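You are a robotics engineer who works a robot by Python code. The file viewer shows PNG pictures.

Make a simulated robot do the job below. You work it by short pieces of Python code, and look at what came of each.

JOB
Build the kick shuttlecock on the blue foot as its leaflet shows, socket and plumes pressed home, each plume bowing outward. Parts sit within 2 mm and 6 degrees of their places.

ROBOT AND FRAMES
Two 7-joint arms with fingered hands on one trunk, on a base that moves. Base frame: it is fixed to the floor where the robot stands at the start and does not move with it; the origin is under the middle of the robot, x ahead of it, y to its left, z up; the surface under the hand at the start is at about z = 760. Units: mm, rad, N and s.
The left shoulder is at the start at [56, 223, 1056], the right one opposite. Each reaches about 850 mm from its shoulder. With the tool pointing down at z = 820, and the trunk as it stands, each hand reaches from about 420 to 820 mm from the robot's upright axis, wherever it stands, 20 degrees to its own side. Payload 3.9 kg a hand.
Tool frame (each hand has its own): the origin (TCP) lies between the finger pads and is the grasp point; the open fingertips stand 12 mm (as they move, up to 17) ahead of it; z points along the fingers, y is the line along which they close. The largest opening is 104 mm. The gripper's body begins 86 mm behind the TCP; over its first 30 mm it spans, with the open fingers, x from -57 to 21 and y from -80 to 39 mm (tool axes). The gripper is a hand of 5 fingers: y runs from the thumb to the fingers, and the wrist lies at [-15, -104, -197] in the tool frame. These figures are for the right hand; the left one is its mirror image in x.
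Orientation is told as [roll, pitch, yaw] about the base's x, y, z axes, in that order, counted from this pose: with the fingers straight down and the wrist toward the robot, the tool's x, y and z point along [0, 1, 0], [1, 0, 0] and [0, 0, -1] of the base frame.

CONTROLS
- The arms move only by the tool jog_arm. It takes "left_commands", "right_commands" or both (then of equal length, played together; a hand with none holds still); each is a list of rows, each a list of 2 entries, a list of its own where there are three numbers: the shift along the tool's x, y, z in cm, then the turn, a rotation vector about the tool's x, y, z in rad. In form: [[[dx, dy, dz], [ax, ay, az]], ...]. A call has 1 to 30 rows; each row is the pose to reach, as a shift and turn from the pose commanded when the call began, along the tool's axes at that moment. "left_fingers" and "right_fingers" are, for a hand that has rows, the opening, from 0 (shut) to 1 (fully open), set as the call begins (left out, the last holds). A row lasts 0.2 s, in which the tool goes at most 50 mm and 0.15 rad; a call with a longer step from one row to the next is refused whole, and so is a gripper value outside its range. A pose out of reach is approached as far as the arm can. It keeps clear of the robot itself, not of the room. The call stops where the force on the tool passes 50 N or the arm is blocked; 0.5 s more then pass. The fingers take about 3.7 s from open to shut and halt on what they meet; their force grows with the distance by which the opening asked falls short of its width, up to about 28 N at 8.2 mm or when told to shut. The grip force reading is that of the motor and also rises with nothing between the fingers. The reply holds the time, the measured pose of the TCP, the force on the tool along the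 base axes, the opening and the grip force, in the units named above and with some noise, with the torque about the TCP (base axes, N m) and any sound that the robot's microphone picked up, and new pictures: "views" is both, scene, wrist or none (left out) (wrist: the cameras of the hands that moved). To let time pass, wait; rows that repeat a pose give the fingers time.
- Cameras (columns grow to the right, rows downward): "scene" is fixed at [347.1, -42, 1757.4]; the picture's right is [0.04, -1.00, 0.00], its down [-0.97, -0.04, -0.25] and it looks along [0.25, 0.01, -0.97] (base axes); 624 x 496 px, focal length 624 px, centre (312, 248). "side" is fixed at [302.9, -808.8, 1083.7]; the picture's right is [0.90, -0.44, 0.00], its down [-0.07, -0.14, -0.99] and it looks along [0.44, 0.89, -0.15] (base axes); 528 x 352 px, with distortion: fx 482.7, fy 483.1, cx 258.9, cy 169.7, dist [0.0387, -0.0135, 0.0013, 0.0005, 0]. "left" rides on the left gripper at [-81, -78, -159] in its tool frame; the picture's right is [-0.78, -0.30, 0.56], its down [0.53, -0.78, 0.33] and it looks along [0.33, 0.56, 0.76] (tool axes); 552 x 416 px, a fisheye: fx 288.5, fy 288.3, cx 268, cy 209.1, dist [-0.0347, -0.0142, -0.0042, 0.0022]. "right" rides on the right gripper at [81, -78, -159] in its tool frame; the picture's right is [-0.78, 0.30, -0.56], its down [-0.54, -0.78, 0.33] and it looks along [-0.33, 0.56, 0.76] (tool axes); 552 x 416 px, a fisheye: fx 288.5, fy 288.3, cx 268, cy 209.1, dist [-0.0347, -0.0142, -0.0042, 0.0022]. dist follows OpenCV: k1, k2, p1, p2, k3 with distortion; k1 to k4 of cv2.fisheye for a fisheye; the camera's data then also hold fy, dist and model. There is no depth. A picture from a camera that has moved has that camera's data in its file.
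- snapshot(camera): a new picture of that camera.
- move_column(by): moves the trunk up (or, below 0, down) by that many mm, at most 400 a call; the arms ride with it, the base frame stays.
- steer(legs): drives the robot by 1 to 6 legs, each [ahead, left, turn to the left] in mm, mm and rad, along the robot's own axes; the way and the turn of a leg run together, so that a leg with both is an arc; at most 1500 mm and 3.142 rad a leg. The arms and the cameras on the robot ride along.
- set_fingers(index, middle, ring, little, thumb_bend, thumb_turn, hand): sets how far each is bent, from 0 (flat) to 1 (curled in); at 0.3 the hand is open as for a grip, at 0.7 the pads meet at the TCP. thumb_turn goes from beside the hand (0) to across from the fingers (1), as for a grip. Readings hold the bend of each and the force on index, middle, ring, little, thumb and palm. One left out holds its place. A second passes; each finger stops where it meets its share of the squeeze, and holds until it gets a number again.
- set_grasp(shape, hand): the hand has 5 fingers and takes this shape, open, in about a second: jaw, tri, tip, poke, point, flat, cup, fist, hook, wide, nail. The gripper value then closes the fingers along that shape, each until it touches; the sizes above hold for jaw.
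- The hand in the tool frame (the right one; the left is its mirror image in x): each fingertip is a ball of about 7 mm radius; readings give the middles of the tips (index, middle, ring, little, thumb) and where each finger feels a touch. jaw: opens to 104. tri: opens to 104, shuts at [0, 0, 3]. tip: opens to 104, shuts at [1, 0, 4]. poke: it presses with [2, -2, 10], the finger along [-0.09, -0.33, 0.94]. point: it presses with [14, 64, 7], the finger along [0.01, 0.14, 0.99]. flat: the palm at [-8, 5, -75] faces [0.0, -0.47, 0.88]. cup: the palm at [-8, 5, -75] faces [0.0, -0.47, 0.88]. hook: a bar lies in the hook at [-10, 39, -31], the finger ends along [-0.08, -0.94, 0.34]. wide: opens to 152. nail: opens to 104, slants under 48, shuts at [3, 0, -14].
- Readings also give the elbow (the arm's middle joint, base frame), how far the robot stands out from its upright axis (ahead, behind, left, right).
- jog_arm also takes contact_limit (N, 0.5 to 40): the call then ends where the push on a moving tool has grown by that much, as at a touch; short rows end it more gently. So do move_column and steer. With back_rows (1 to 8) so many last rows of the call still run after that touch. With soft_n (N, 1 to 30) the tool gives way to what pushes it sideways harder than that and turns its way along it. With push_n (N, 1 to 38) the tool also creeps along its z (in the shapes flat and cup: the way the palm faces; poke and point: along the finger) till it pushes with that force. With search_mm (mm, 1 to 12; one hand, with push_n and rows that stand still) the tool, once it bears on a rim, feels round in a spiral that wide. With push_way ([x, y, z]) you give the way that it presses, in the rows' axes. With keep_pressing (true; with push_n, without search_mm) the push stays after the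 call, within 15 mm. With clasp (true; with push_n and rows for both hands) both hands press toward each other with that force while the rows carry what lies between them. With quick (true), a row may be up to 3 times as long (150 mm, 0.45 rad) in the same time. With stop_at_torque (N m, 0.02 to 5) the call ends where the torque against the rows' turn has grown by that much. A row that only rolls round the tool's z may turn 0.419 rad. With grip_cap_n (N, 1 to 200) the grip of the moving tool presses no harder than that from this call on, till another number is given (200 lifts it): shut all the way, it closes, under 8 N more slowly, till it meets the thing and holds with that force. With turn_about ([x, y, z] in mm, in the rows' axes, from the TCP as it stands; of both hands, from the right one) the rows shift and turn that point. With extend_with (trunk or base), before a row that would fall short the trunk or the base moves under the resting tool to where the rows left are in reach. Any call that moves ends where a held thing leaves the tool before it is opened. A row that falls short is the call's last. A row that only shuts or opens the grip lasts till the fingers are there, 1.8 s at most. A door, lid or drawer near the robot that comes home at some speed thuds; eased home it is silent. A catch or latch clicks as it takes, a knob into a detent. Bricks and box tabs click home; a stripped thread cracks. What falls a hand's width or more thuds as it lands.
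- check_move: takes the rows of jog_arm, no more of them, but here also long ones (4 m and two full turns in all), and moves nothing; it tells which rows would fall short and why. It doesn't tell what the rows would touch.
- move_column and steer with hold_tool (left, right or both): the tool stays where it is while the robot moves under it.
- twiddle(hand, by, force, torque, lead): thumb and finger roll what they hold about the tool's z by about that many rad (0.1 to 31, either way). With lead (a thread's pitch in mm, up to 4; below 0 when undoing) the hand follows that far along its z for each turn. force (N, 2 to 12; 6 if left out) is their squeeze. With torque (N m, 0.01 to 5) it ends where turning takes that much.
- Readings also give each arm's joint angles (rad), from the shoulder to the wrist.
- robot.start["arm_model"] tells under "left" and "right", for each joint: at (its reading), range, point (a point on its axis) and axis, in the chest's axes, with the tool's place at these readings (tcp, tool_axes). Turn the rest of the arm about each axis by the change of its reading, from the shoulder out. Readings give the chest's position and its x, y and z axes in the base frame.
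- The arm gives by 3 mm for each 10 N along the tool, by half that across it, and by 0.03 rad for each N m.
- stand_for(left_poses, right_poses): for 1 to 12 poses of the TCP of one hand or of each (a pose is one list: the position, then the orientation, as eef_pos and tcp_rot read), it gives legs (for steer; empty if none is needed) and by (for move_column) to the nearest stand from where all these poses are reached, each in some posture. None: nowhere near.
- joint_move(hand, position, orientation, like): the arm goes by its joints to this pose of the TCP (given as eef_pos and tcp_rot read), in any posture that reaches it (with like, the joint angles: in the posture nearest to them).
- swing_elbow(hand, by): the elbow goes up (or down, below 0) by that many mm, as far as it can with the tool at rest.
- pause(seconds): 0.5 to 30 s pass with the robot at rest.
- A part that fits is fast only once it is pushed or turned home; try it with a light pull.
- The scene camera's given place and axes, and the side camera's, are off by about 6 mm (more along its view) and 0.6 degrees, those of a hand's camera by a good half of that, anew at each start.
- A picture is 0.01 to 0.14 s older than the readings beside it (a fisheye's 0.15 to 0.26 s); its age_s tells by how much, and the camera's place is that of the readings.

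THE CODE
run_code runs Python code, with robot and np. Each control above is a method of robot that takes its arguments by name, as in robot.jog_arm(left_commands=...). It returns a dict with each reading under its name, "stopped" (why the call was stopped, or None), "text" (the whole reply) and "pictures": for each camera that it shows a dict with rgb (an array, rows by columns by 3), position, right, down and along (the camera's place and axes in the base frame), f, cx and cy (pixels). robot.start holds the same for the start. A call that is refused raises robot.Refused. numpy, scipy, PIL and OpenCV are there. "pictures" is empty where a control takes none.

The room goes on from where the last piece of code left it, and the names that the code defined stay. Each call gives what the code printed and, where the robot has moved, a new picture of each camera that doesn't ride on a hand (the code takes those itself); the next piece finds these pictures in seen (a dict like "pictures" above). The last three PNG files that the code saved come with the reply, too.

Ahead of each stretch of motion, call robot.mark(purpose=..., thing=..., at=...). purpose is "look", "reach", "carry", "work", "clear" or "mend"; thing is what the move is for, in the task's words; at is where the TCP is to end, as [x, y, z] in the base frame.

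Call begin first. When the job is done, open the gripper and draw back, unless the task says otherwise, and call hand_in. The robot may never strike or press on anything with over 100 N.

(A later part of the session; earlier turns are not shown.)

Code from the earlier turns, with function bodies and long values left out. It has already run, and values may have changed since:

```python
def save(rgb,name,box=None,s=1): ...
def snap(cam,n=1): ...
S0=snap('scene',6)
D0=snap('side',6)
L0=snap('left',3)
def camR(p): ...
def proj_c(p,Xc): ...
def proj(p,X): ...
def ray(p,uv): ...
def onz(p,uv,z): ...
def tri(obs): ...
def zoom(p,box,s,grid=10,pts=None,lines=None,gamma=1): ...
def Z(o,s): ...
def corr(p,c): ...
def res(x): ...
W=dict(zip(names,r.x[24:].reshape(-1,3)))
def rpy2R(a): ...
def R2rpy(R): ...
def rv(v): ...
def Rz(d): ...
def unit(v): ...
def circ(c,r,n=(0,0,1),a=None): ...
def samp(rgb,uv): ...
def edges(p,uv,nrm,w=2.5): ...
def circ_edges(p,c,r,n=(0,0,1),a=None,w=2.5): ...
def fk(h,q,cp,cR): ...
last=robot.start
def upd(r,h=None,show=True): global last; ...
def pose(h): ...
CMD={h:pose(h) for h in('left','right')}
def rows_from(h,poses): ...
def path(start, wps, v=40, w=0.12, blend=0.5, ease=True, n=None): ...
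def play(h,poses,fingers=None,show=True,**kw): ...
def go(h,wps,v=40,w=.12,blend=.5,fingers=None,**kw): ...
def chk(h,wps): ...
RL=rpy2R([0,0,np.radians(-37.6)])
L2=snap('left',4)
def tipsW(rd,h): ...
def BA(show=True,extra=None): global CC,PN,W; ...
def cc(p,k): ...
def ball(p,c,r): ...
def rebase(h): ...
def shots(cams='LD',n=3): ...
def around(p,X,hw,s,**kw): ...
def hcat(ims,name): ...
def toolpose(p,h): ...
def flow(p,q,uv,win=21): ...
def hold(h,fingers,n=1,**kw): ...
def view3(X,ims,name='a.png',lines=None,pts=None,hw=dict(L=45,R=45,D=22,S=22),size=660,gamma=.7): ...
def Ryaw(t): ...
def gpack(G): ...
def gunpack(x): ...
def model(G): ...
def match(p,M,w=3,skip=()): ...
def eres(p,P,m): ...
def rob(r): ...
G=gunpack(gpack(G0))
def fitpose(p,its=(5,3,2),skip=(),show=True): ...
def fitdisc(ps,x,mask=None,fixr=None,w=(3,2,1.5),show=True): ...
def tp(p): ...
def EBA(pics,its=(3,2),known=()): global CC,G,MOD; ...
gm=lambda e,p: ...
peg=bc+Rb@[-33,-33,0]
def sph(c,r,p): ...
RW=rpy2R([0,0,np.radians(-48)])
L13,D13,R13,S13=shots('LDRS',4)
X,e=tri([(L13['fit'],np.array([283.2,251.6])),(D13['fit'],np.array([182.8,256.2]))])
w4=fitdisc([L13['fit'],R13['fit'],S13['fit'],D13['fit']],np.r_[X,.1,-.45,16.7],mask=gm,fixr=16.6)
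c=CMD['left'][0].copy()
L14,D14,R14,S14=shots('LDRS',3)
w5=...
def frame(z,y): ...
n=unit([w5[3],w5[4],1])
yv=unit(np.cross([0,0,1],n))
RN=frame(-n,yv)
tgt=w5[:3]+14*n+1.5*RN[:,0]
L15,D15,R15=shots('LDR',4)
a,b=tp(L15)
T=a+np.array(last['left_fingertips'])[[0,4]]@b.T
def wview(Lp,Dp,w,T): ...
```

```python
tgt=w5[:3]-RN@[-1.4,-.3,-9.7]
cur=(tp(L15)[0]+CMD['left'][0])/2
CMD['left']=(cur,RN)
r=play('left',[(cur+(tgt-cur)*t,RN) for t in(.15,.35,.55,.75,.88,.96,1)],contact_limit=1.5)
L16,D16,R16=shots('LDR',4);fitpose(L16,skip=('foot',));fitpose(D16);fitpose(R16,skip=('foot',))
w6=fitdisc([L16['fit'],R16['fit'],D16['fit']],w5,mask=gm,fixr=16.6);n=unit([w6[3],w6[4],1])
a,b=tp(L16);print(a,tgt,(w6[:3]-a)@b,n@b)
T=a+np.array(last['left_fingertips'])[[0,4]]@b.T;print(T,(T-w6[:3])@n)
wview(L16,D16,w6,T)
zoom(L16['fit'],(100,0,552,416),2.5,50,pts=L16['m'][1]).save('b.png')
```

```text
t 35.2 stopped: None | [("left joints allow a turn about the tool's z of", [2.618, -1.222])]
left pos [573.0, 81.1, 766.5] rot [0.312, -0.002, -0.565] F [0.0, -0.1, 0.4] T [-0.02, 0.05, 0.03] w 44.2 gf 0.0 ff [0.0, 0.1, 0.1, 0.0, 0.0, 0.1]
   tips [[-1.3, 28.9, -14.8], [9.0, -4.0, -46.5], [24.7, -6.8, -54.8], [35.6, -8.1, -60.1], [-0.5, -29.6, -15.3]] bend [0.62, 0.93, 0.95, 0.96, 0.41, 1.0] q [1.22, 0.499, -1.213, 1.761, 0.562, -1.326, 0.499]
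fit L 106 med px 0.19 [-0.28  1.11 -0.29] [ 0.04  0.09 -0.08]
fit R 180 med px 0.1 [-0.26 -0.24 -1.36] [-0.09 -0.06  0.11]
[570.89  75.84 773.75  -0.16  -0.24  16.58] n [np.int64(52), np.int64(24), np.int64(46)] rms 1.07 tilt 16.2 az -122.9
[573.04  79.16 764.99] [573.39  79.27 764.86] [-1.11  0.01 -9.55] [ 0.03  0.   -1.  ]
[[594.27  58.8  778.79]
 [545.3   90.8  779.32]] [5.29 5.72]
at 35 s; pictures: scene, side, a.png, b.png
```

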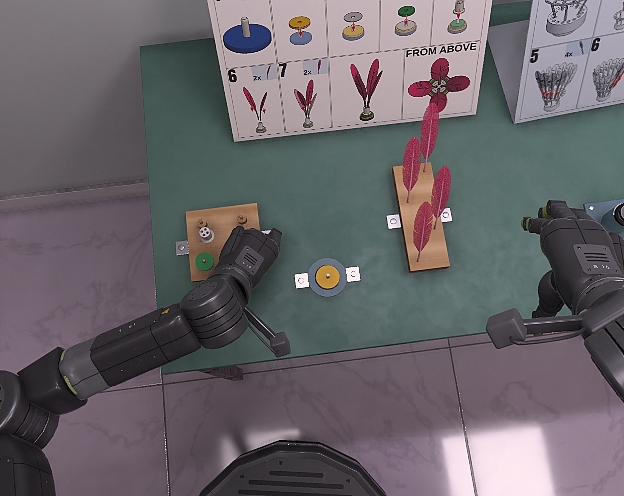

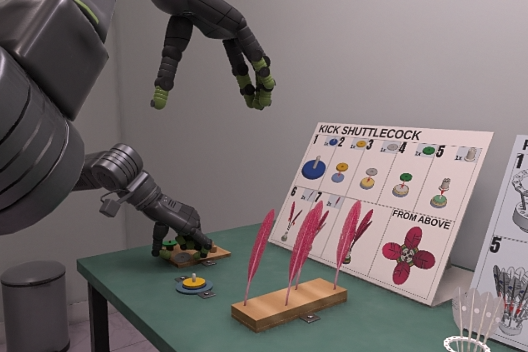

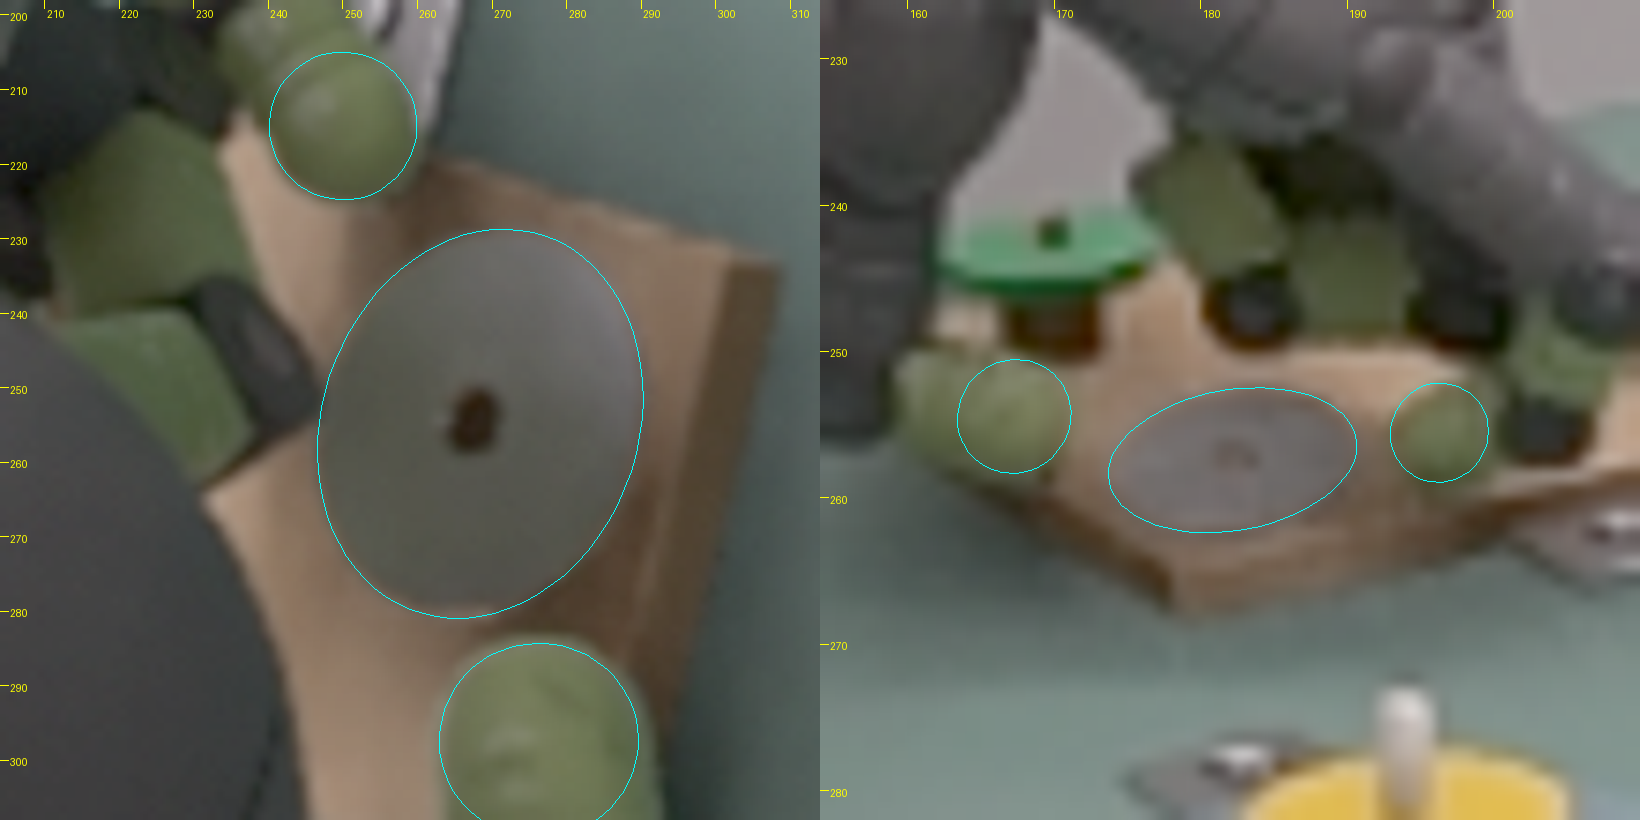

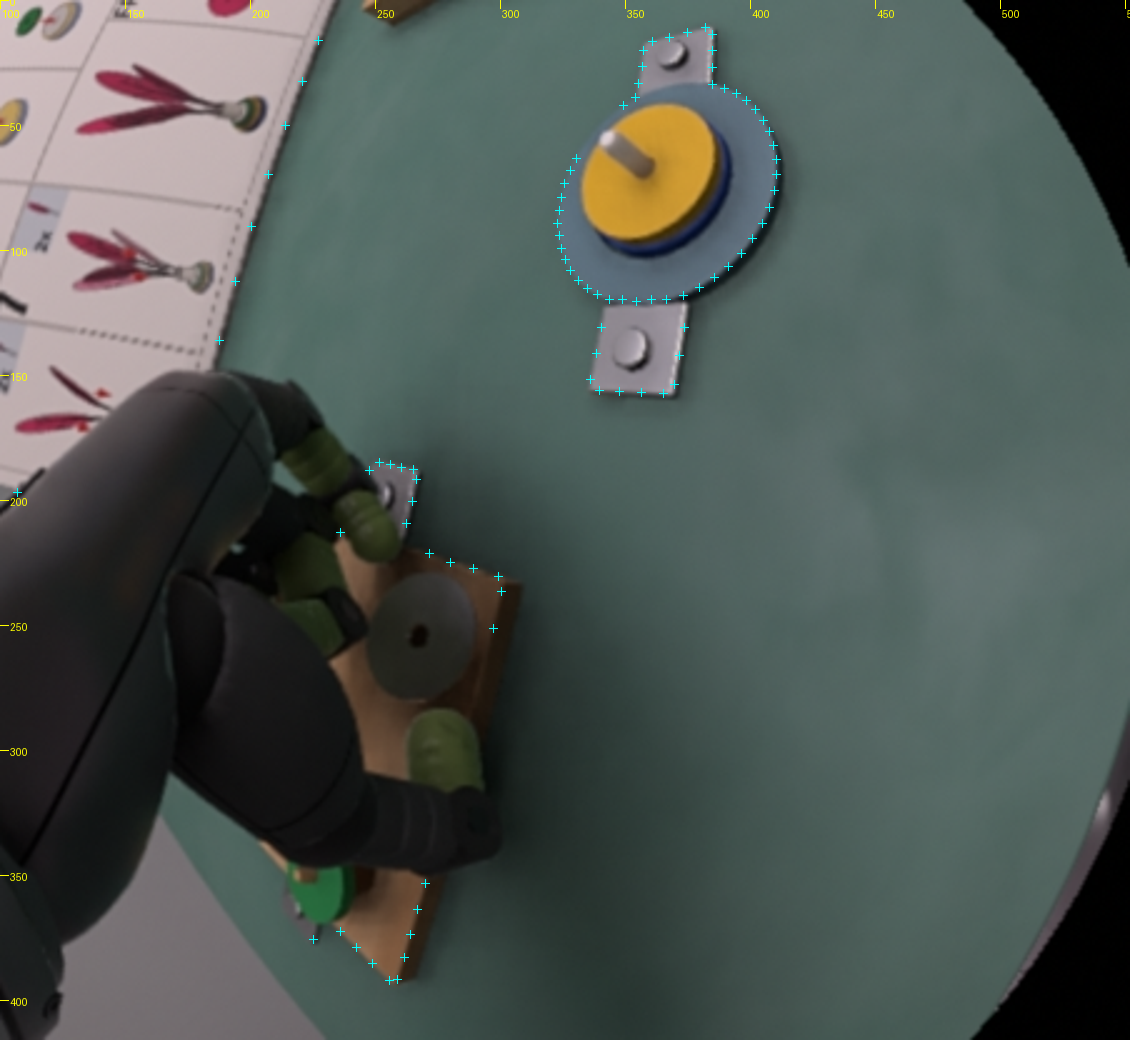

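```python
def wstate(w,cams='LD'):
    ps=shots(cams,3)
    for p in ps:fitpose(p,skip=('foot',))
    w=fitdisc([p['fit'] for p in ps],w,mask=gm,fixr=16.6);n=unit([w[3],w[4],1])
    a,b=tp(ps[0]);print('tcp',a,CMD['left'][0],'in tool',(w[:3]-a)@b,n@b)
    T=a+np.array(last['left_fingertips'])[[0,4]]@b.T;print('tips over plane',(T-w[:3])@n)
    wview(ps[0],ps[1],w,T);return w,ps
r=play('left',[(CMD['left'][0]+.4*RN[:,2],RN)]*3,fingers=.32,grip_cap_n=5)
w7,ps=wstate(w5)
```

```text
t 36.5 stopped: None | [('left_mean force', [0.31, -0.19, -0.47]), ('right_mean force', [0.21, -0.02, -0.13]), ("left joints allow a turn about the tool's z of", [2.618, -1.222])]
left pos [573.1, 80.8, 766.8] rot [0.308, -0.004, -0.565] F [1.0, -0.5, -0.8] T [0.02, -0.02, 0.0] w 34.1 gf 0.2 ff [0.0, 0.0, 0.1, 0.0, 0.0, 0.1]
   tips [[-2.2, 24.2, -14.0], [9.0, -4.0, -46.5], [24.7, -6.8, -54.8], [35.6, -7.8, -61.5], [-1.9, -25.4, -14.7]] bend [0.69, 0.93, 0.95, 0.96, 0.48, 1.0] q [1.22, 0.499, -1.213, 1.761, 0.562, -1.326, 0.499]
fit L 106 med px 0.19 [-0.07  1.39 -0.24] [ 0.02  0.03 -0.03]
[570.94  75.91 773.69  -0.17  -0.25  16.59] n [np.int64(44), np.int64(46)] rms 1.02 tilt 16.6 az -123.8
tcp [573.05  79.26 765.23] [573.46  79.37 764.48] in tool [-1.2   0.05 -9.26] [ 0.02 -0.   -1.  ]
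tips over plane [4.66 5.49]
at 37 s; pictures: scene, side, a.png
```

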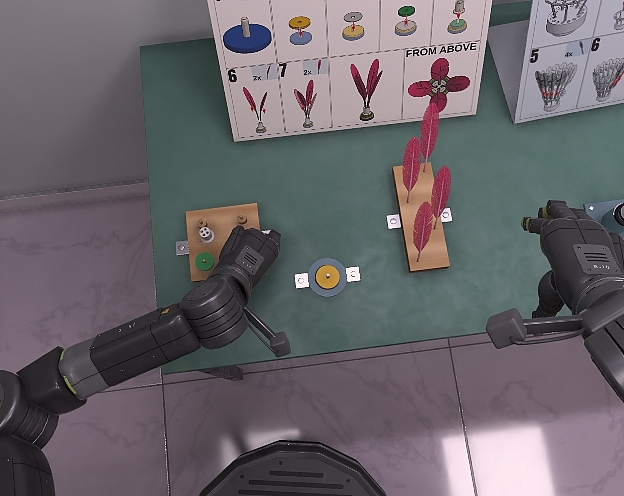

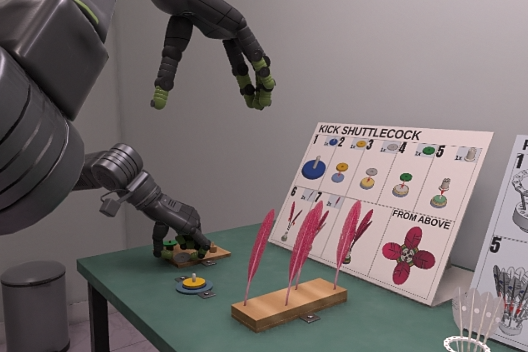

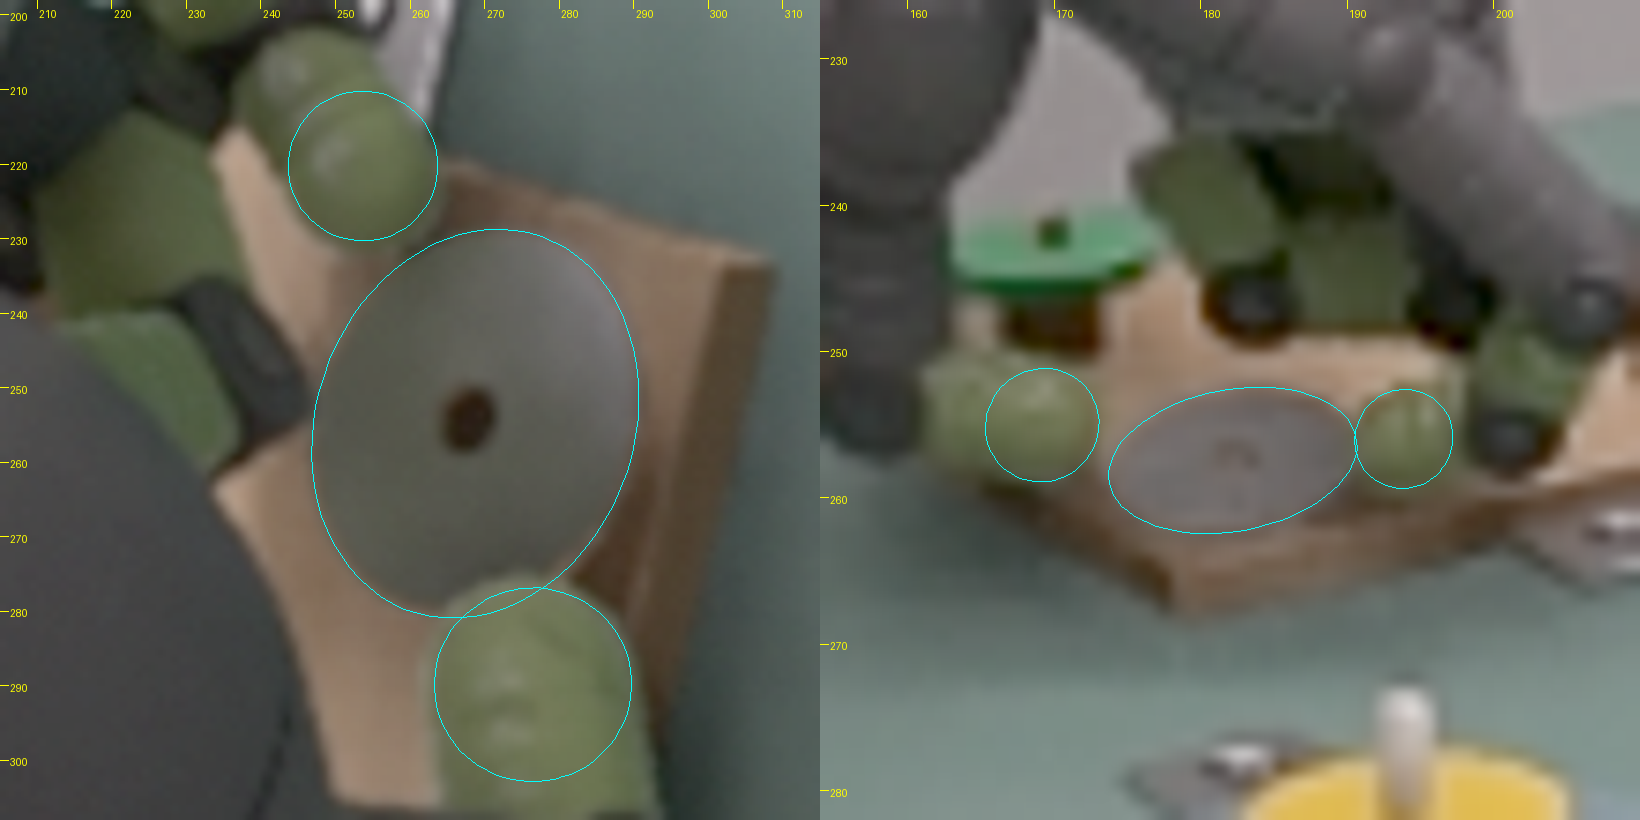

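```python
r=hold('left',.2,3,grip_cap_n=5)
w8,ps=wstate(w5)
```

```text
t 38.0 stopped: None | [('left_mean force', [-0.23, -0.17, 0.59]), ('left_touch', [[0.8, 14.6, -8.3], None, None, None, [-3.3, -15.8, -8.7]]), ('right_mean force', [-0.13, 0.09, 0.15]), ("left joints allow a turn about the tool's z of", [2.618, -1.222])]
left pos [572.9, 80.7, 765.8] rot [0.31, -0.003, -0.567] F [-0.2, 0.4, 0.7] T [-0.03, -0.03, 0.0] w 26.3 gf 4.9 ff [5.6, 0.0, 0.0, 0.1, 9.3, 0.1]
   tips [[-1.6, 19.7, -14.2], [8.9, -4.5, -54.7], [24.1, -6.9, -62.1], [35.9, -8.2, -68.2], [-1.9, -21.6, -14.7]] bend [0.71, 0.98, 0.99, 1.0, 0.5, 1.0] q [1.22, 0.499, -1.213, 1.763, 0.562, -1.326, 0.499]
fit L 108 med px 0.19 [-0.69  0.08  0.45] [-0.01 -0.15 -0.07]
[569.91  75.82 773.9   -0.15  -0.23  16.59] n [np.int64(41), np.int64(41)] rms 0.99 tilt 15.6 az -122.9
tcp [572.88  79.06 765.58] [573.46  79.37 764.48] in tool [-1.58 -0.72 -9.24] [ 0.04  0.   -1.  ]
tips over plane [5.01 5.39]
at 38 s; pictures: scene, side, a.png
```

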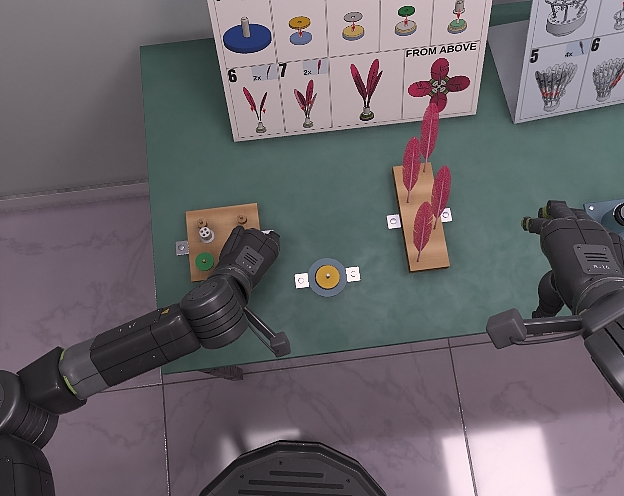

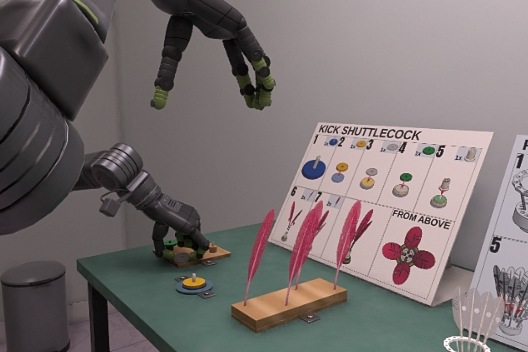

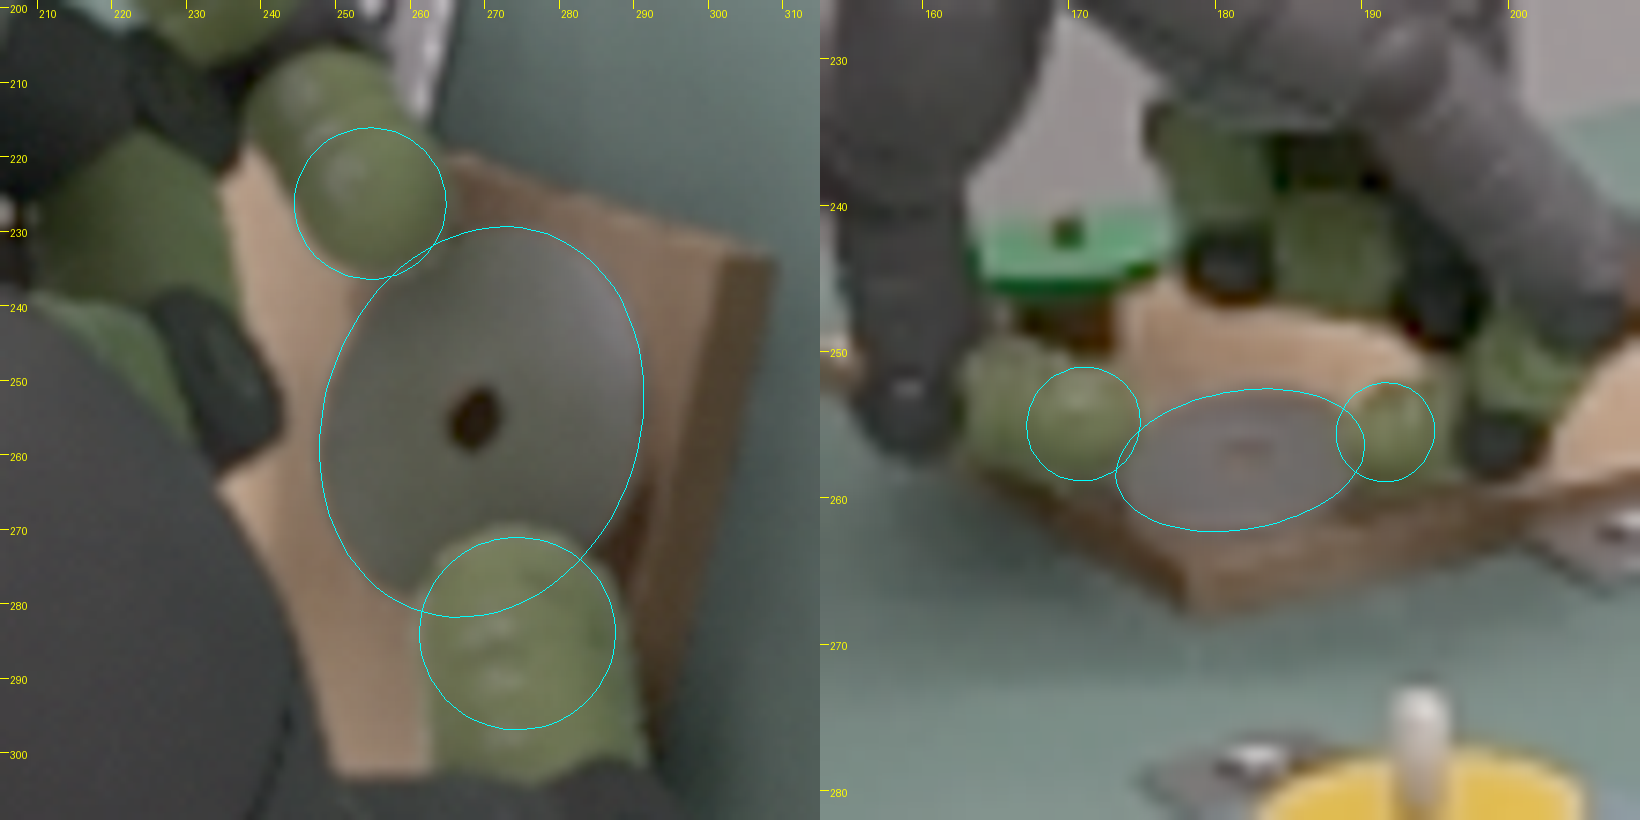

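```python
PIN=np.r_[G['foot'][:2],W['pin'][2]+.3];print(PIN)
off=np.array([-1.5,-.7,-9.2])
c=CMD['left'][0].copy();tgt=PIN+[0,0,5.5]-RL@off
robot.mark(purpose='carry',thing='washer',at=(tgt-[0,0,16]).tolist())
r=go('left',[(c+[0,0,16],RN),(c*.8+tgt*.2+[0,0,24],RN),(tgt+[1,6,13],RL),(tgt,RL)],v=[8,16,22,8],w=.08)
La,Da,Ra=shots('LDR',4)
for p in(La,Da,Ra):fitpose(p,skip=('foot',))
a,b=tp(La);print(a,tgt,a+b@off)
view3(PIN,[La,Da,Ra],pts=[PIN,a+b@off],hw=dict(L=45,D=22,R=25),size=560)
```

```text
[553.37 -47.87 785.41]
t 40.9 stopped: None | [('left_touch', [[0.5, 14.4, -7.9], None, None, None, [-4.0, -16.0, -9.2]]), ("left joints allow a turn about the tool's z of", [1.745, -2.269])]
left pos [554.1, -47.5, 782.0] rot [-0.001, -0.002, -0.65] F [-0.4, 0.3, -0.5] T [-0.02, -0.02, -0.04] w 25.9 gf 4.9 ff [5.1, 0.0, 0.0, 0.1, 7.6, 0.1]
   tips [[-1.6, 19.7, -14.2], [9.5, -2.0, -57.1], [24.5, -6.4, -62.5], [36.2, -6.1, -69.1], [-3.2, -21.6, -15.0]] bend [0.71, 1.0, 1.0, 1.0, 0.5, 1.0] q [1.227, 0.26, -1.127, 1.587, 0.766, -1.269, 0.499]
fit L 135 med px 0.1 [-0.89  0.81 -0.85] [-0.04 -0.09  0.02]
fit R 141 med px 0.1 [-0.73  0.37 -1.29] [-0.03 -0.01  0.13]
[554.39 -46.72 783.38] [554.84 -47.1  781.71] [552.9  -47.47 792.57]
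at 41 s; pictures: scene, side, a.png
```

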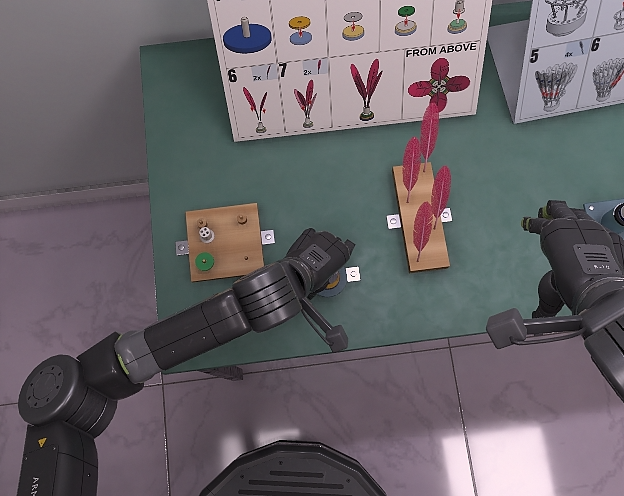

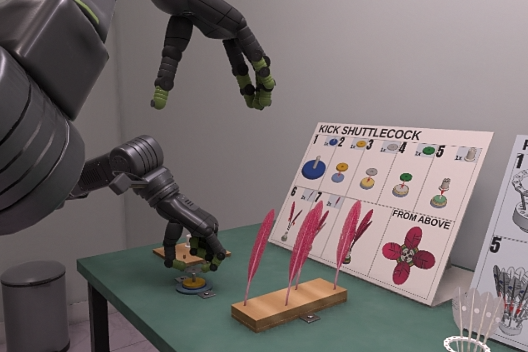

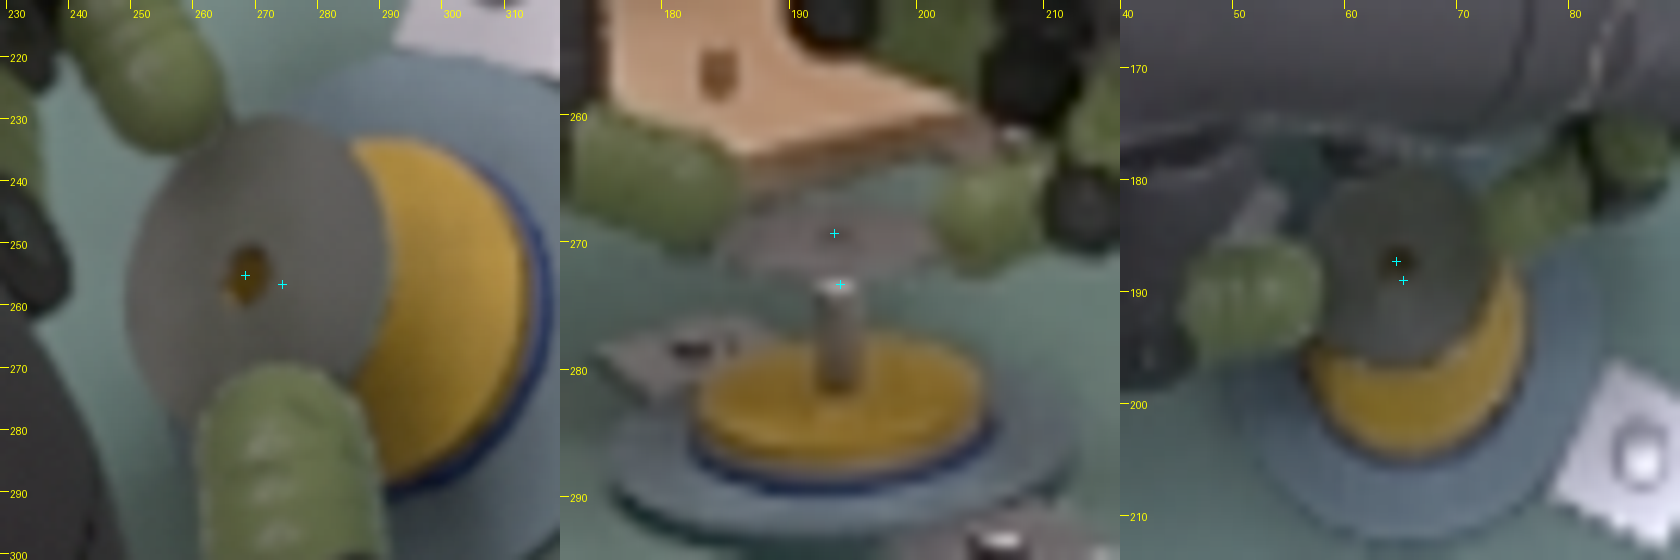

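```python
gm2=lambda e,p:(abs(e['ci'][:,0]-e['ci'][:,2])<14)&((e['co'][:,0]>e['co'][:,1]*1.15)|((e['co'][:,1]>e['co'][:,0]*1.1)&(e['co'][:,2]>e['co'][:,0])))
w9=fitdisc([La['fit'],Da['fit'],Ra['fit']],np.r_[a+b@off,.03,.05,16.6],mask=gm2,fixr=16.6,w=(2,1.5))
X,e=tri([(La['fit'],np.array([268.7,255.1])),(Da['fit'],np.array([193.6,269.6])),(Ra['fit'],np.array([64.8,187.4]))]);print(X,e)
d=PIN-(X+w9[:3])/2;print(d)
if np.hypot(*d[:2])<1.5:
    c=CMD['left'][0]+[d[0],d[1],0]
    r=play('left',[(c+[0,0,-z],RL) for z in(2,4.5,6.5,8,10,13,16,18,19)],contact_limit=2)
    La,Da=shots('LD',3)
    for p in(La,Da):fitpose(p,skip=('foot',))
    a,b=tp(La);print(a+b@off);view3(PIN-[0,0,8],[La,Da],pts=[PIN])
```

```text
[552.34 -47.71 792.66   0.05   0.03  16.6 ] n [np.int64(41), np.int64(25), np.int64(32)] rms 1.15 tilt 3.4 az 28.9
[552.99 -47.65 792.26] [ 0.01  0.02  0.06 -0.05  0.03  0.04]
[ 0.7  -0.18 -7.05]
t 43.4 stopped: stopped in row 9 (left hand): the force on the tool changed by as much as was asked; the commanded pose now lies on the row's line, as far along as the tool got | [('left_touch', [[-0.1, 15.1, -7.3], None, None, None, [-2.6, -16.1, -9.0]]), ("left joints allow a turn about the tool's z of", [1.745, -2.269]), ('stopped in row 9 (left hand)', "the force on the tool changed by as much as was asked; the commanded pose now lies on the row's line, as far along as the tool got")]
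left pos [555.7, -47.4, 764.8] rot [-0.001, -0.003, -0.65] F [-0.4, -0.3, 1.1] T [-0.01, -0.01, -0.01] w 24.7 gf 5.1 ff [6.7, 0.0, 0.1, 0.1, 10.4, 0.0]
   tips [[-2.4, 20.2, -13.4], [9.5, -2.0, -57.1], [25.1, -4.9, -64.7], [36.2, -6.1, -69.1], [-2.3, -21.2, -14.2]] bend [0.71, 1.0, 1.0, 1.0, 0.5, 1.0] q [1.199, 0.26, -1.138, 1.571, 0.742, -1.234, 0.494]
fit L 127 med px 0.1 [0.16 0.03 0.1 ] [-0.04 -0.04  0.  ]
[552.89 -48.53 774.24]
at 43 s; pictures: scene, side, a.png
```

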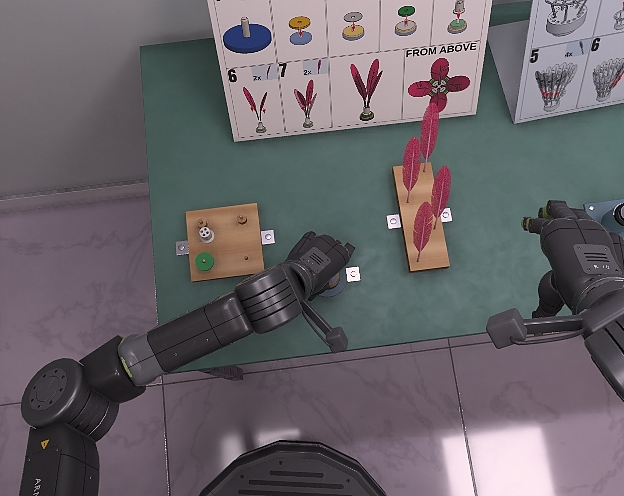

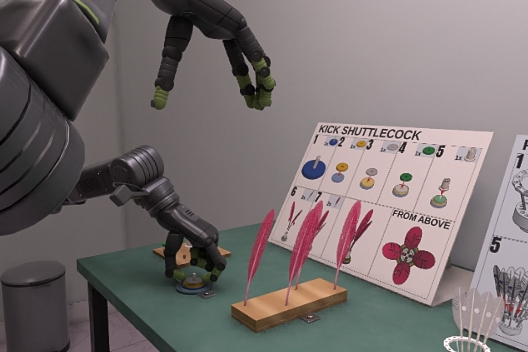

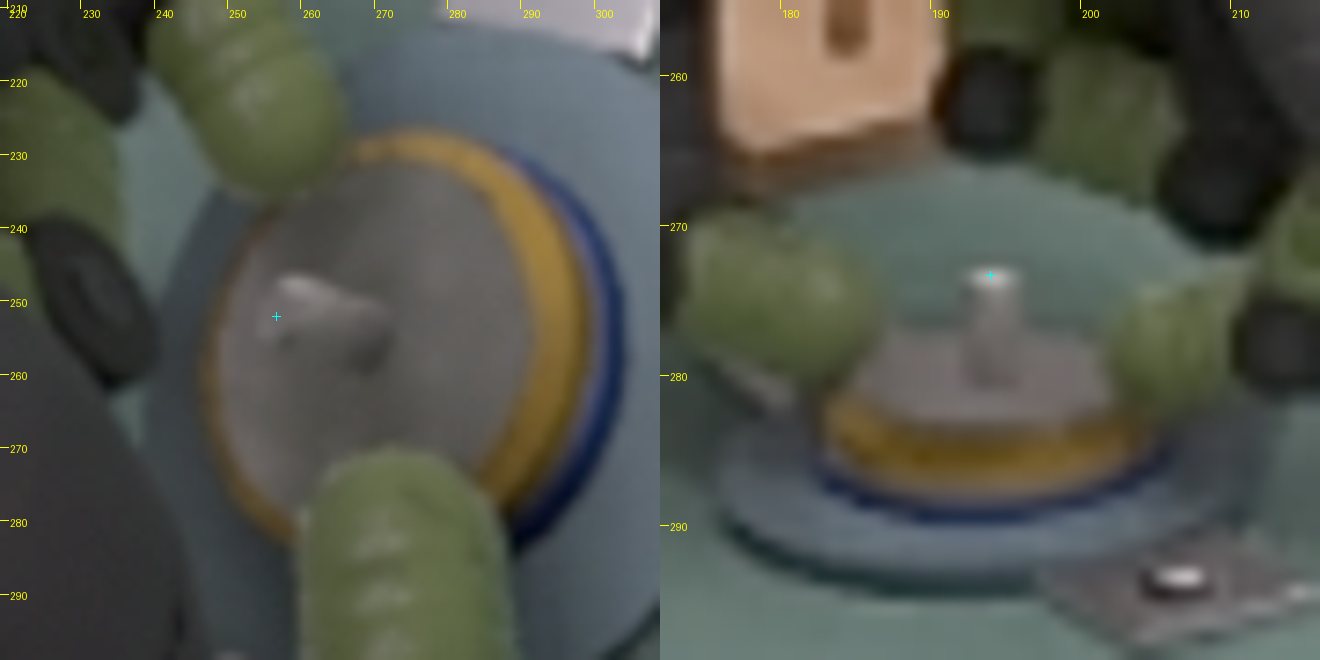

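```python
gg=lambda e,p:(e['ci'][:,1]>e['ci'][:,0]*1.4)&(((circ(W['grn'],15.5,a=e['a'])-W['grn'])@(p['position']-W['grn']))<0)
grn=fitdisc([p['fit'] for p in(S0,D0,L0,L2)],np.r_[W['grn'],0,0,15.5],mask=gg);print(W['grn'],W['yel'])
c=CMD['left'][0].copy();CMD['left']=(a,RL);c=a
robot.mark(purpose='clear',thing='washer',at=(c+[0,0,45]).tolist())
r=play('left',[(c+[0,0,z],RL) for z in(.6,1.2,2,4,12,26,39,45)],fingers=.42,show=False)
gw=np.r_[W['grn'][:2],W['grn'][2]-2.2+3.1]+.3*RL[:,0]
robot.mark(purpose='reach',thing='green disc',at=gw.tolist())
r=upd(robot.set_grasp(shape='tip',hand='left'),'left',False)
r=go('left',[(gw+[0,-10,30],RL),(gw+[0,0,13],RL)],v=[26,9],fingers=.43)
La,Da=shots('LD',3)
for p in(La,Da):fitpose(p,skip=('foot',))
a,b=tp(La);print(a,CMD['left'][0]);T=a+np.array(last['left_fingertips'])[[0,4]]@b.T
gg=lambda e,p:(e['ci'][:,1]>e['ci'][:,0]*1.4)
g2=fitdisc([La['fit'],L2['fit'],S0['fit']],np.r_[W['grn'],0,0,15.5],mask=gg)
wview(La,Da,g2,T);print((g2[:3]-a)@b)
view3(PIN-[0,0,8],[La,Da],'b.png')
around(D0['fit'],W['grn'],12,30,lines=[proj(D0['fit'],circ(g2[:3]-[0,0,z],g2[5])) for z in(0,4)],gamma=.5).save('c.png')
```

```text
[566.86 150.22 781.16  -0.13  -0.18  15.05] n [np.int64(30), np.int64(28), np.int64(30), np.int64(30)] rms 0.86 tilt 12.7 az -125.3
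[566.79 150.3  783.94] [643.36  96.14 783.44]
t 50.0 stopped: None | [("left joints allow a turn about the tool's z of", [2.793, -2.967])]
left pos [568.7, 151.3, 798.1] rot [-0.003, -0.003, -0.65] F [-0.1, 0.6, 0.1] T [0.02, 0.04, 0.02] w 42.5 gf 0.2 ff [0.0, 0.0, 0.0, 0.0, 0.0, 0.1]
   tips [[0.3, 28.6, 4.6], [9.1, -3.9, -46.1], [25.4, -6.9, -54.7], [36.8, -7.8, -62.0], [0.6, -29.6, 2.5]] bend [0.52, 0.93, 0.95, 0.96, 0.53, 1.0] q [1.147, 0.726, -0.942, 1.726, 1.066, -1.187, 0.166]
fit L 126 med px 0.11 [-0.73 -1.12 -0.87] [ 0.01 -0.02 -0.01]
[568.33 151.47 797.16] [566.97 150.54 797.84]
[566.74 150.13 782.31  -0.11  -0.07  15.08] n [np.int64(56), np.int64(60), np.int64(60)] rms 0.92 tilt 7.1 az -147.5
[-1.98 -0.51 14.85]
at 50 s; pictures: scene, side, a.png, b.png, c.png
```

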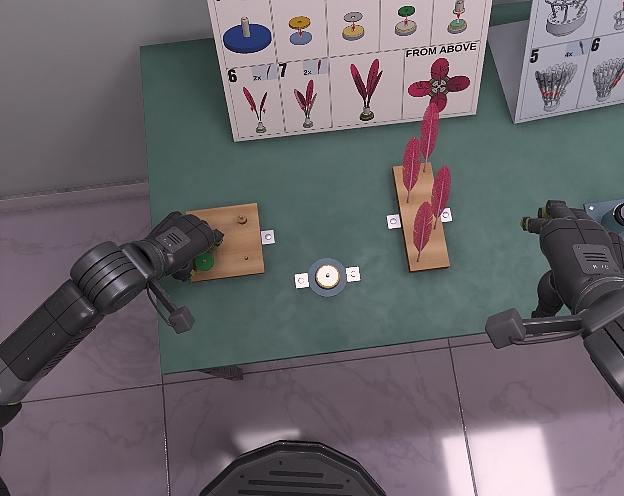

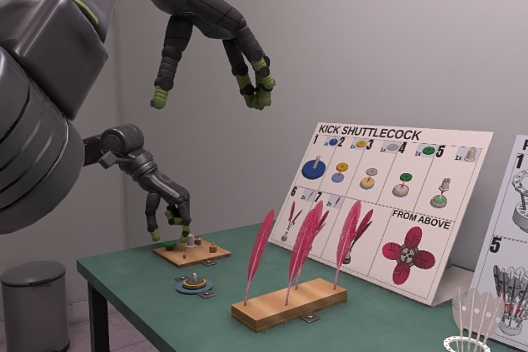

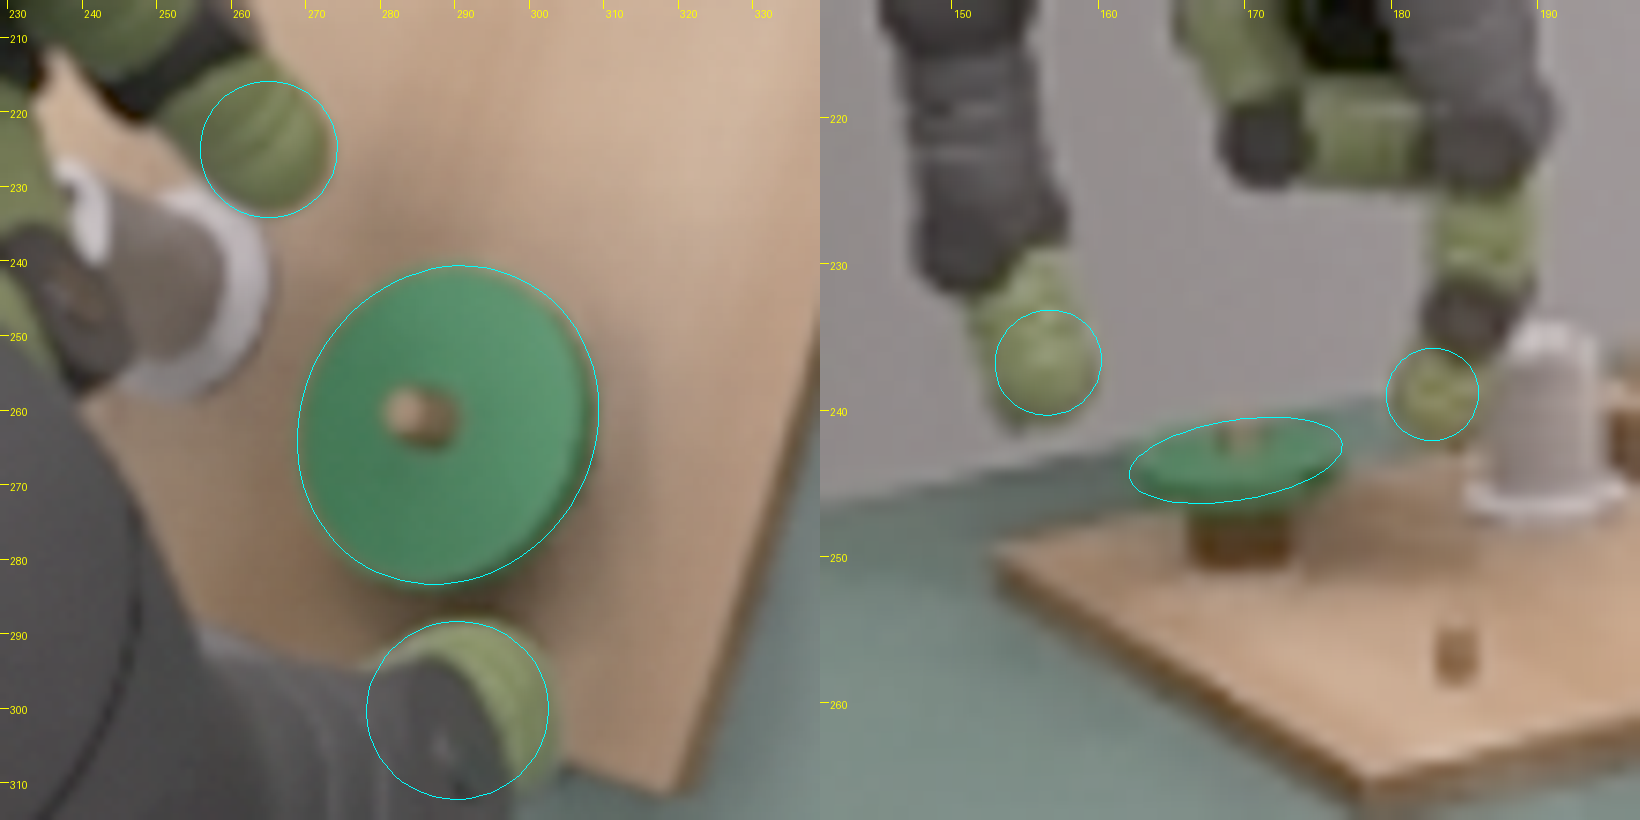

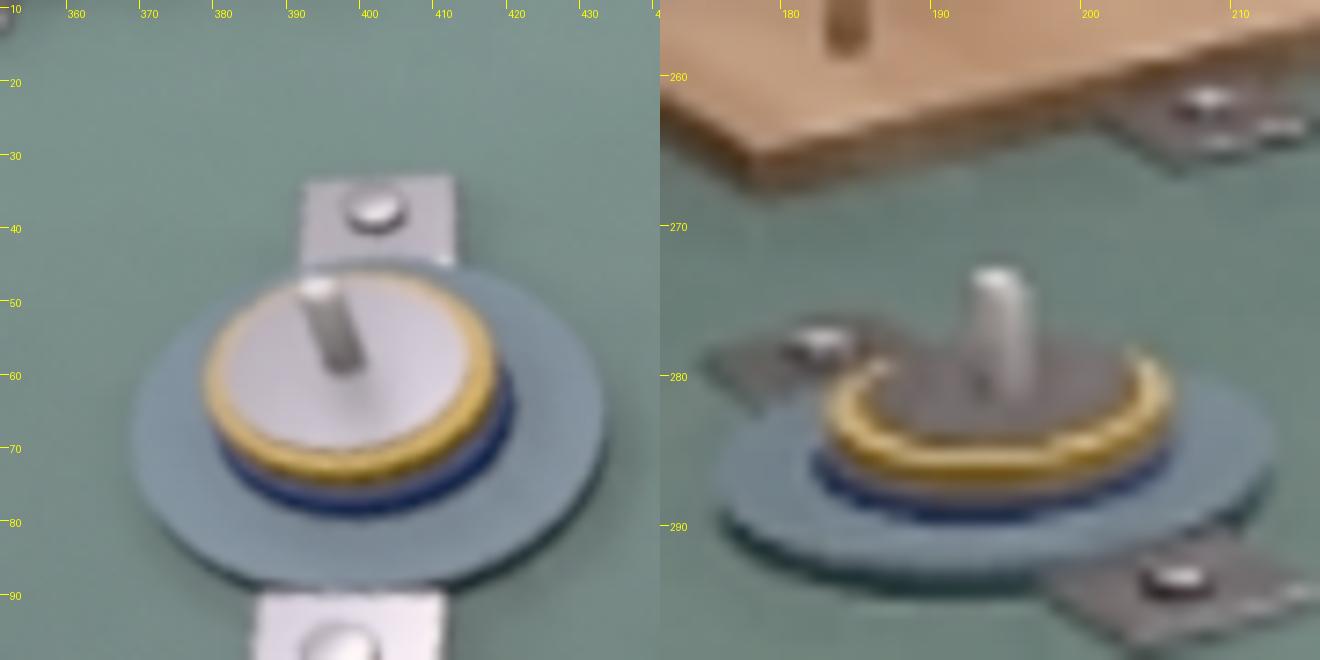

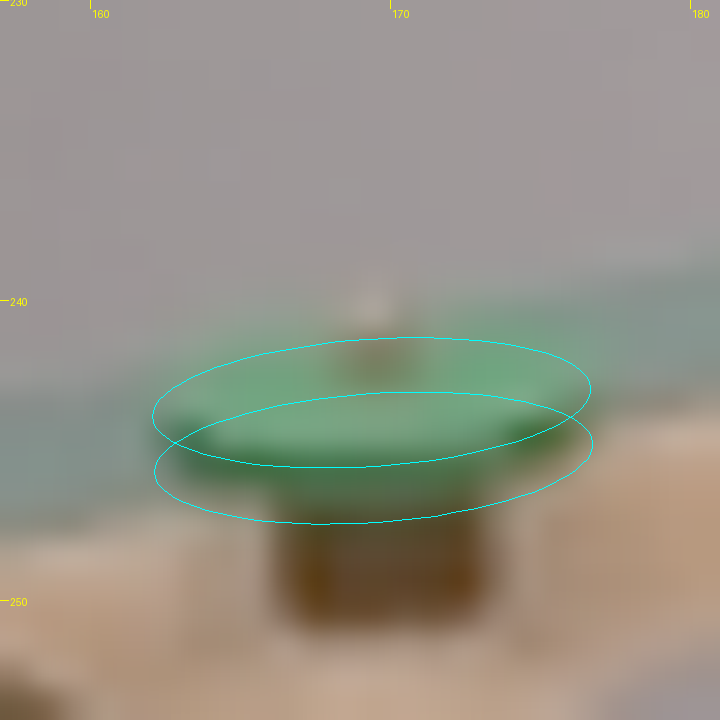

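```python
GR=np.array([566.8,150.2,783.4])
gw=np.r_[GR[:2],784.6]+.4*RL[:,0]
CMD['left']=(a,RL)
r=play('left',[(a+(gw-a)*np.array([min(1,t*1.6)]*2+[t]),RL) for t in(.2,.5,.8,.95,1)],fingers=.36)
La,Da=shots('LD',3)
for p in(La,Da):fitpose(p,skip=('foot',))
a,b=tp(La);print(a,gw);T=a+np.array(last['left_fingertips'])[[0,4]]@b.T;print(T,(GR-a)@b)
wview(La,Da,np.r_[GR,0,0,15],T)
```

```text
t 51.1 stopped: None | [("left joints allow a turn about the tool's z of", [2.793, -2.967])]
left pos [568.3, 151.3, 782.9] rot [-0.001, -0.002, -0.65] F [0.3, -0.3, 1.4] T [-0.01, 0.01, 0.02] w 37.5 gf 0.0 ff [0.1, 0.0, 0.0, 0.0, 0.0, 0.0]
   tips [[0.0, 25.0, 3.6], [9.1, -3.9, -46.1], [25.4, -6.9, -54.7], [37.1, -7.8, -62.4], [-0.4, -27.1, 3.0]] bend [0.56, 0.93, 0.95, 0.96, 0.56, 1.0] q [1.126, 0.723, -0.949, 1.719, 1.051, -1.166, 0.164]
fit L 125 med px 0.12 [-0.24  0.4  -0.99] [ 0.02  0.01 -0.06]
[567.39 150.54 784.77] [567.04 150.52 784.6 ]
[[587.27 135.36 781.23]
 [545.6  166.64 781.71]] [-0.62 -0.27  1.37]
at 51 s; pictures: scene, side, a.png
```

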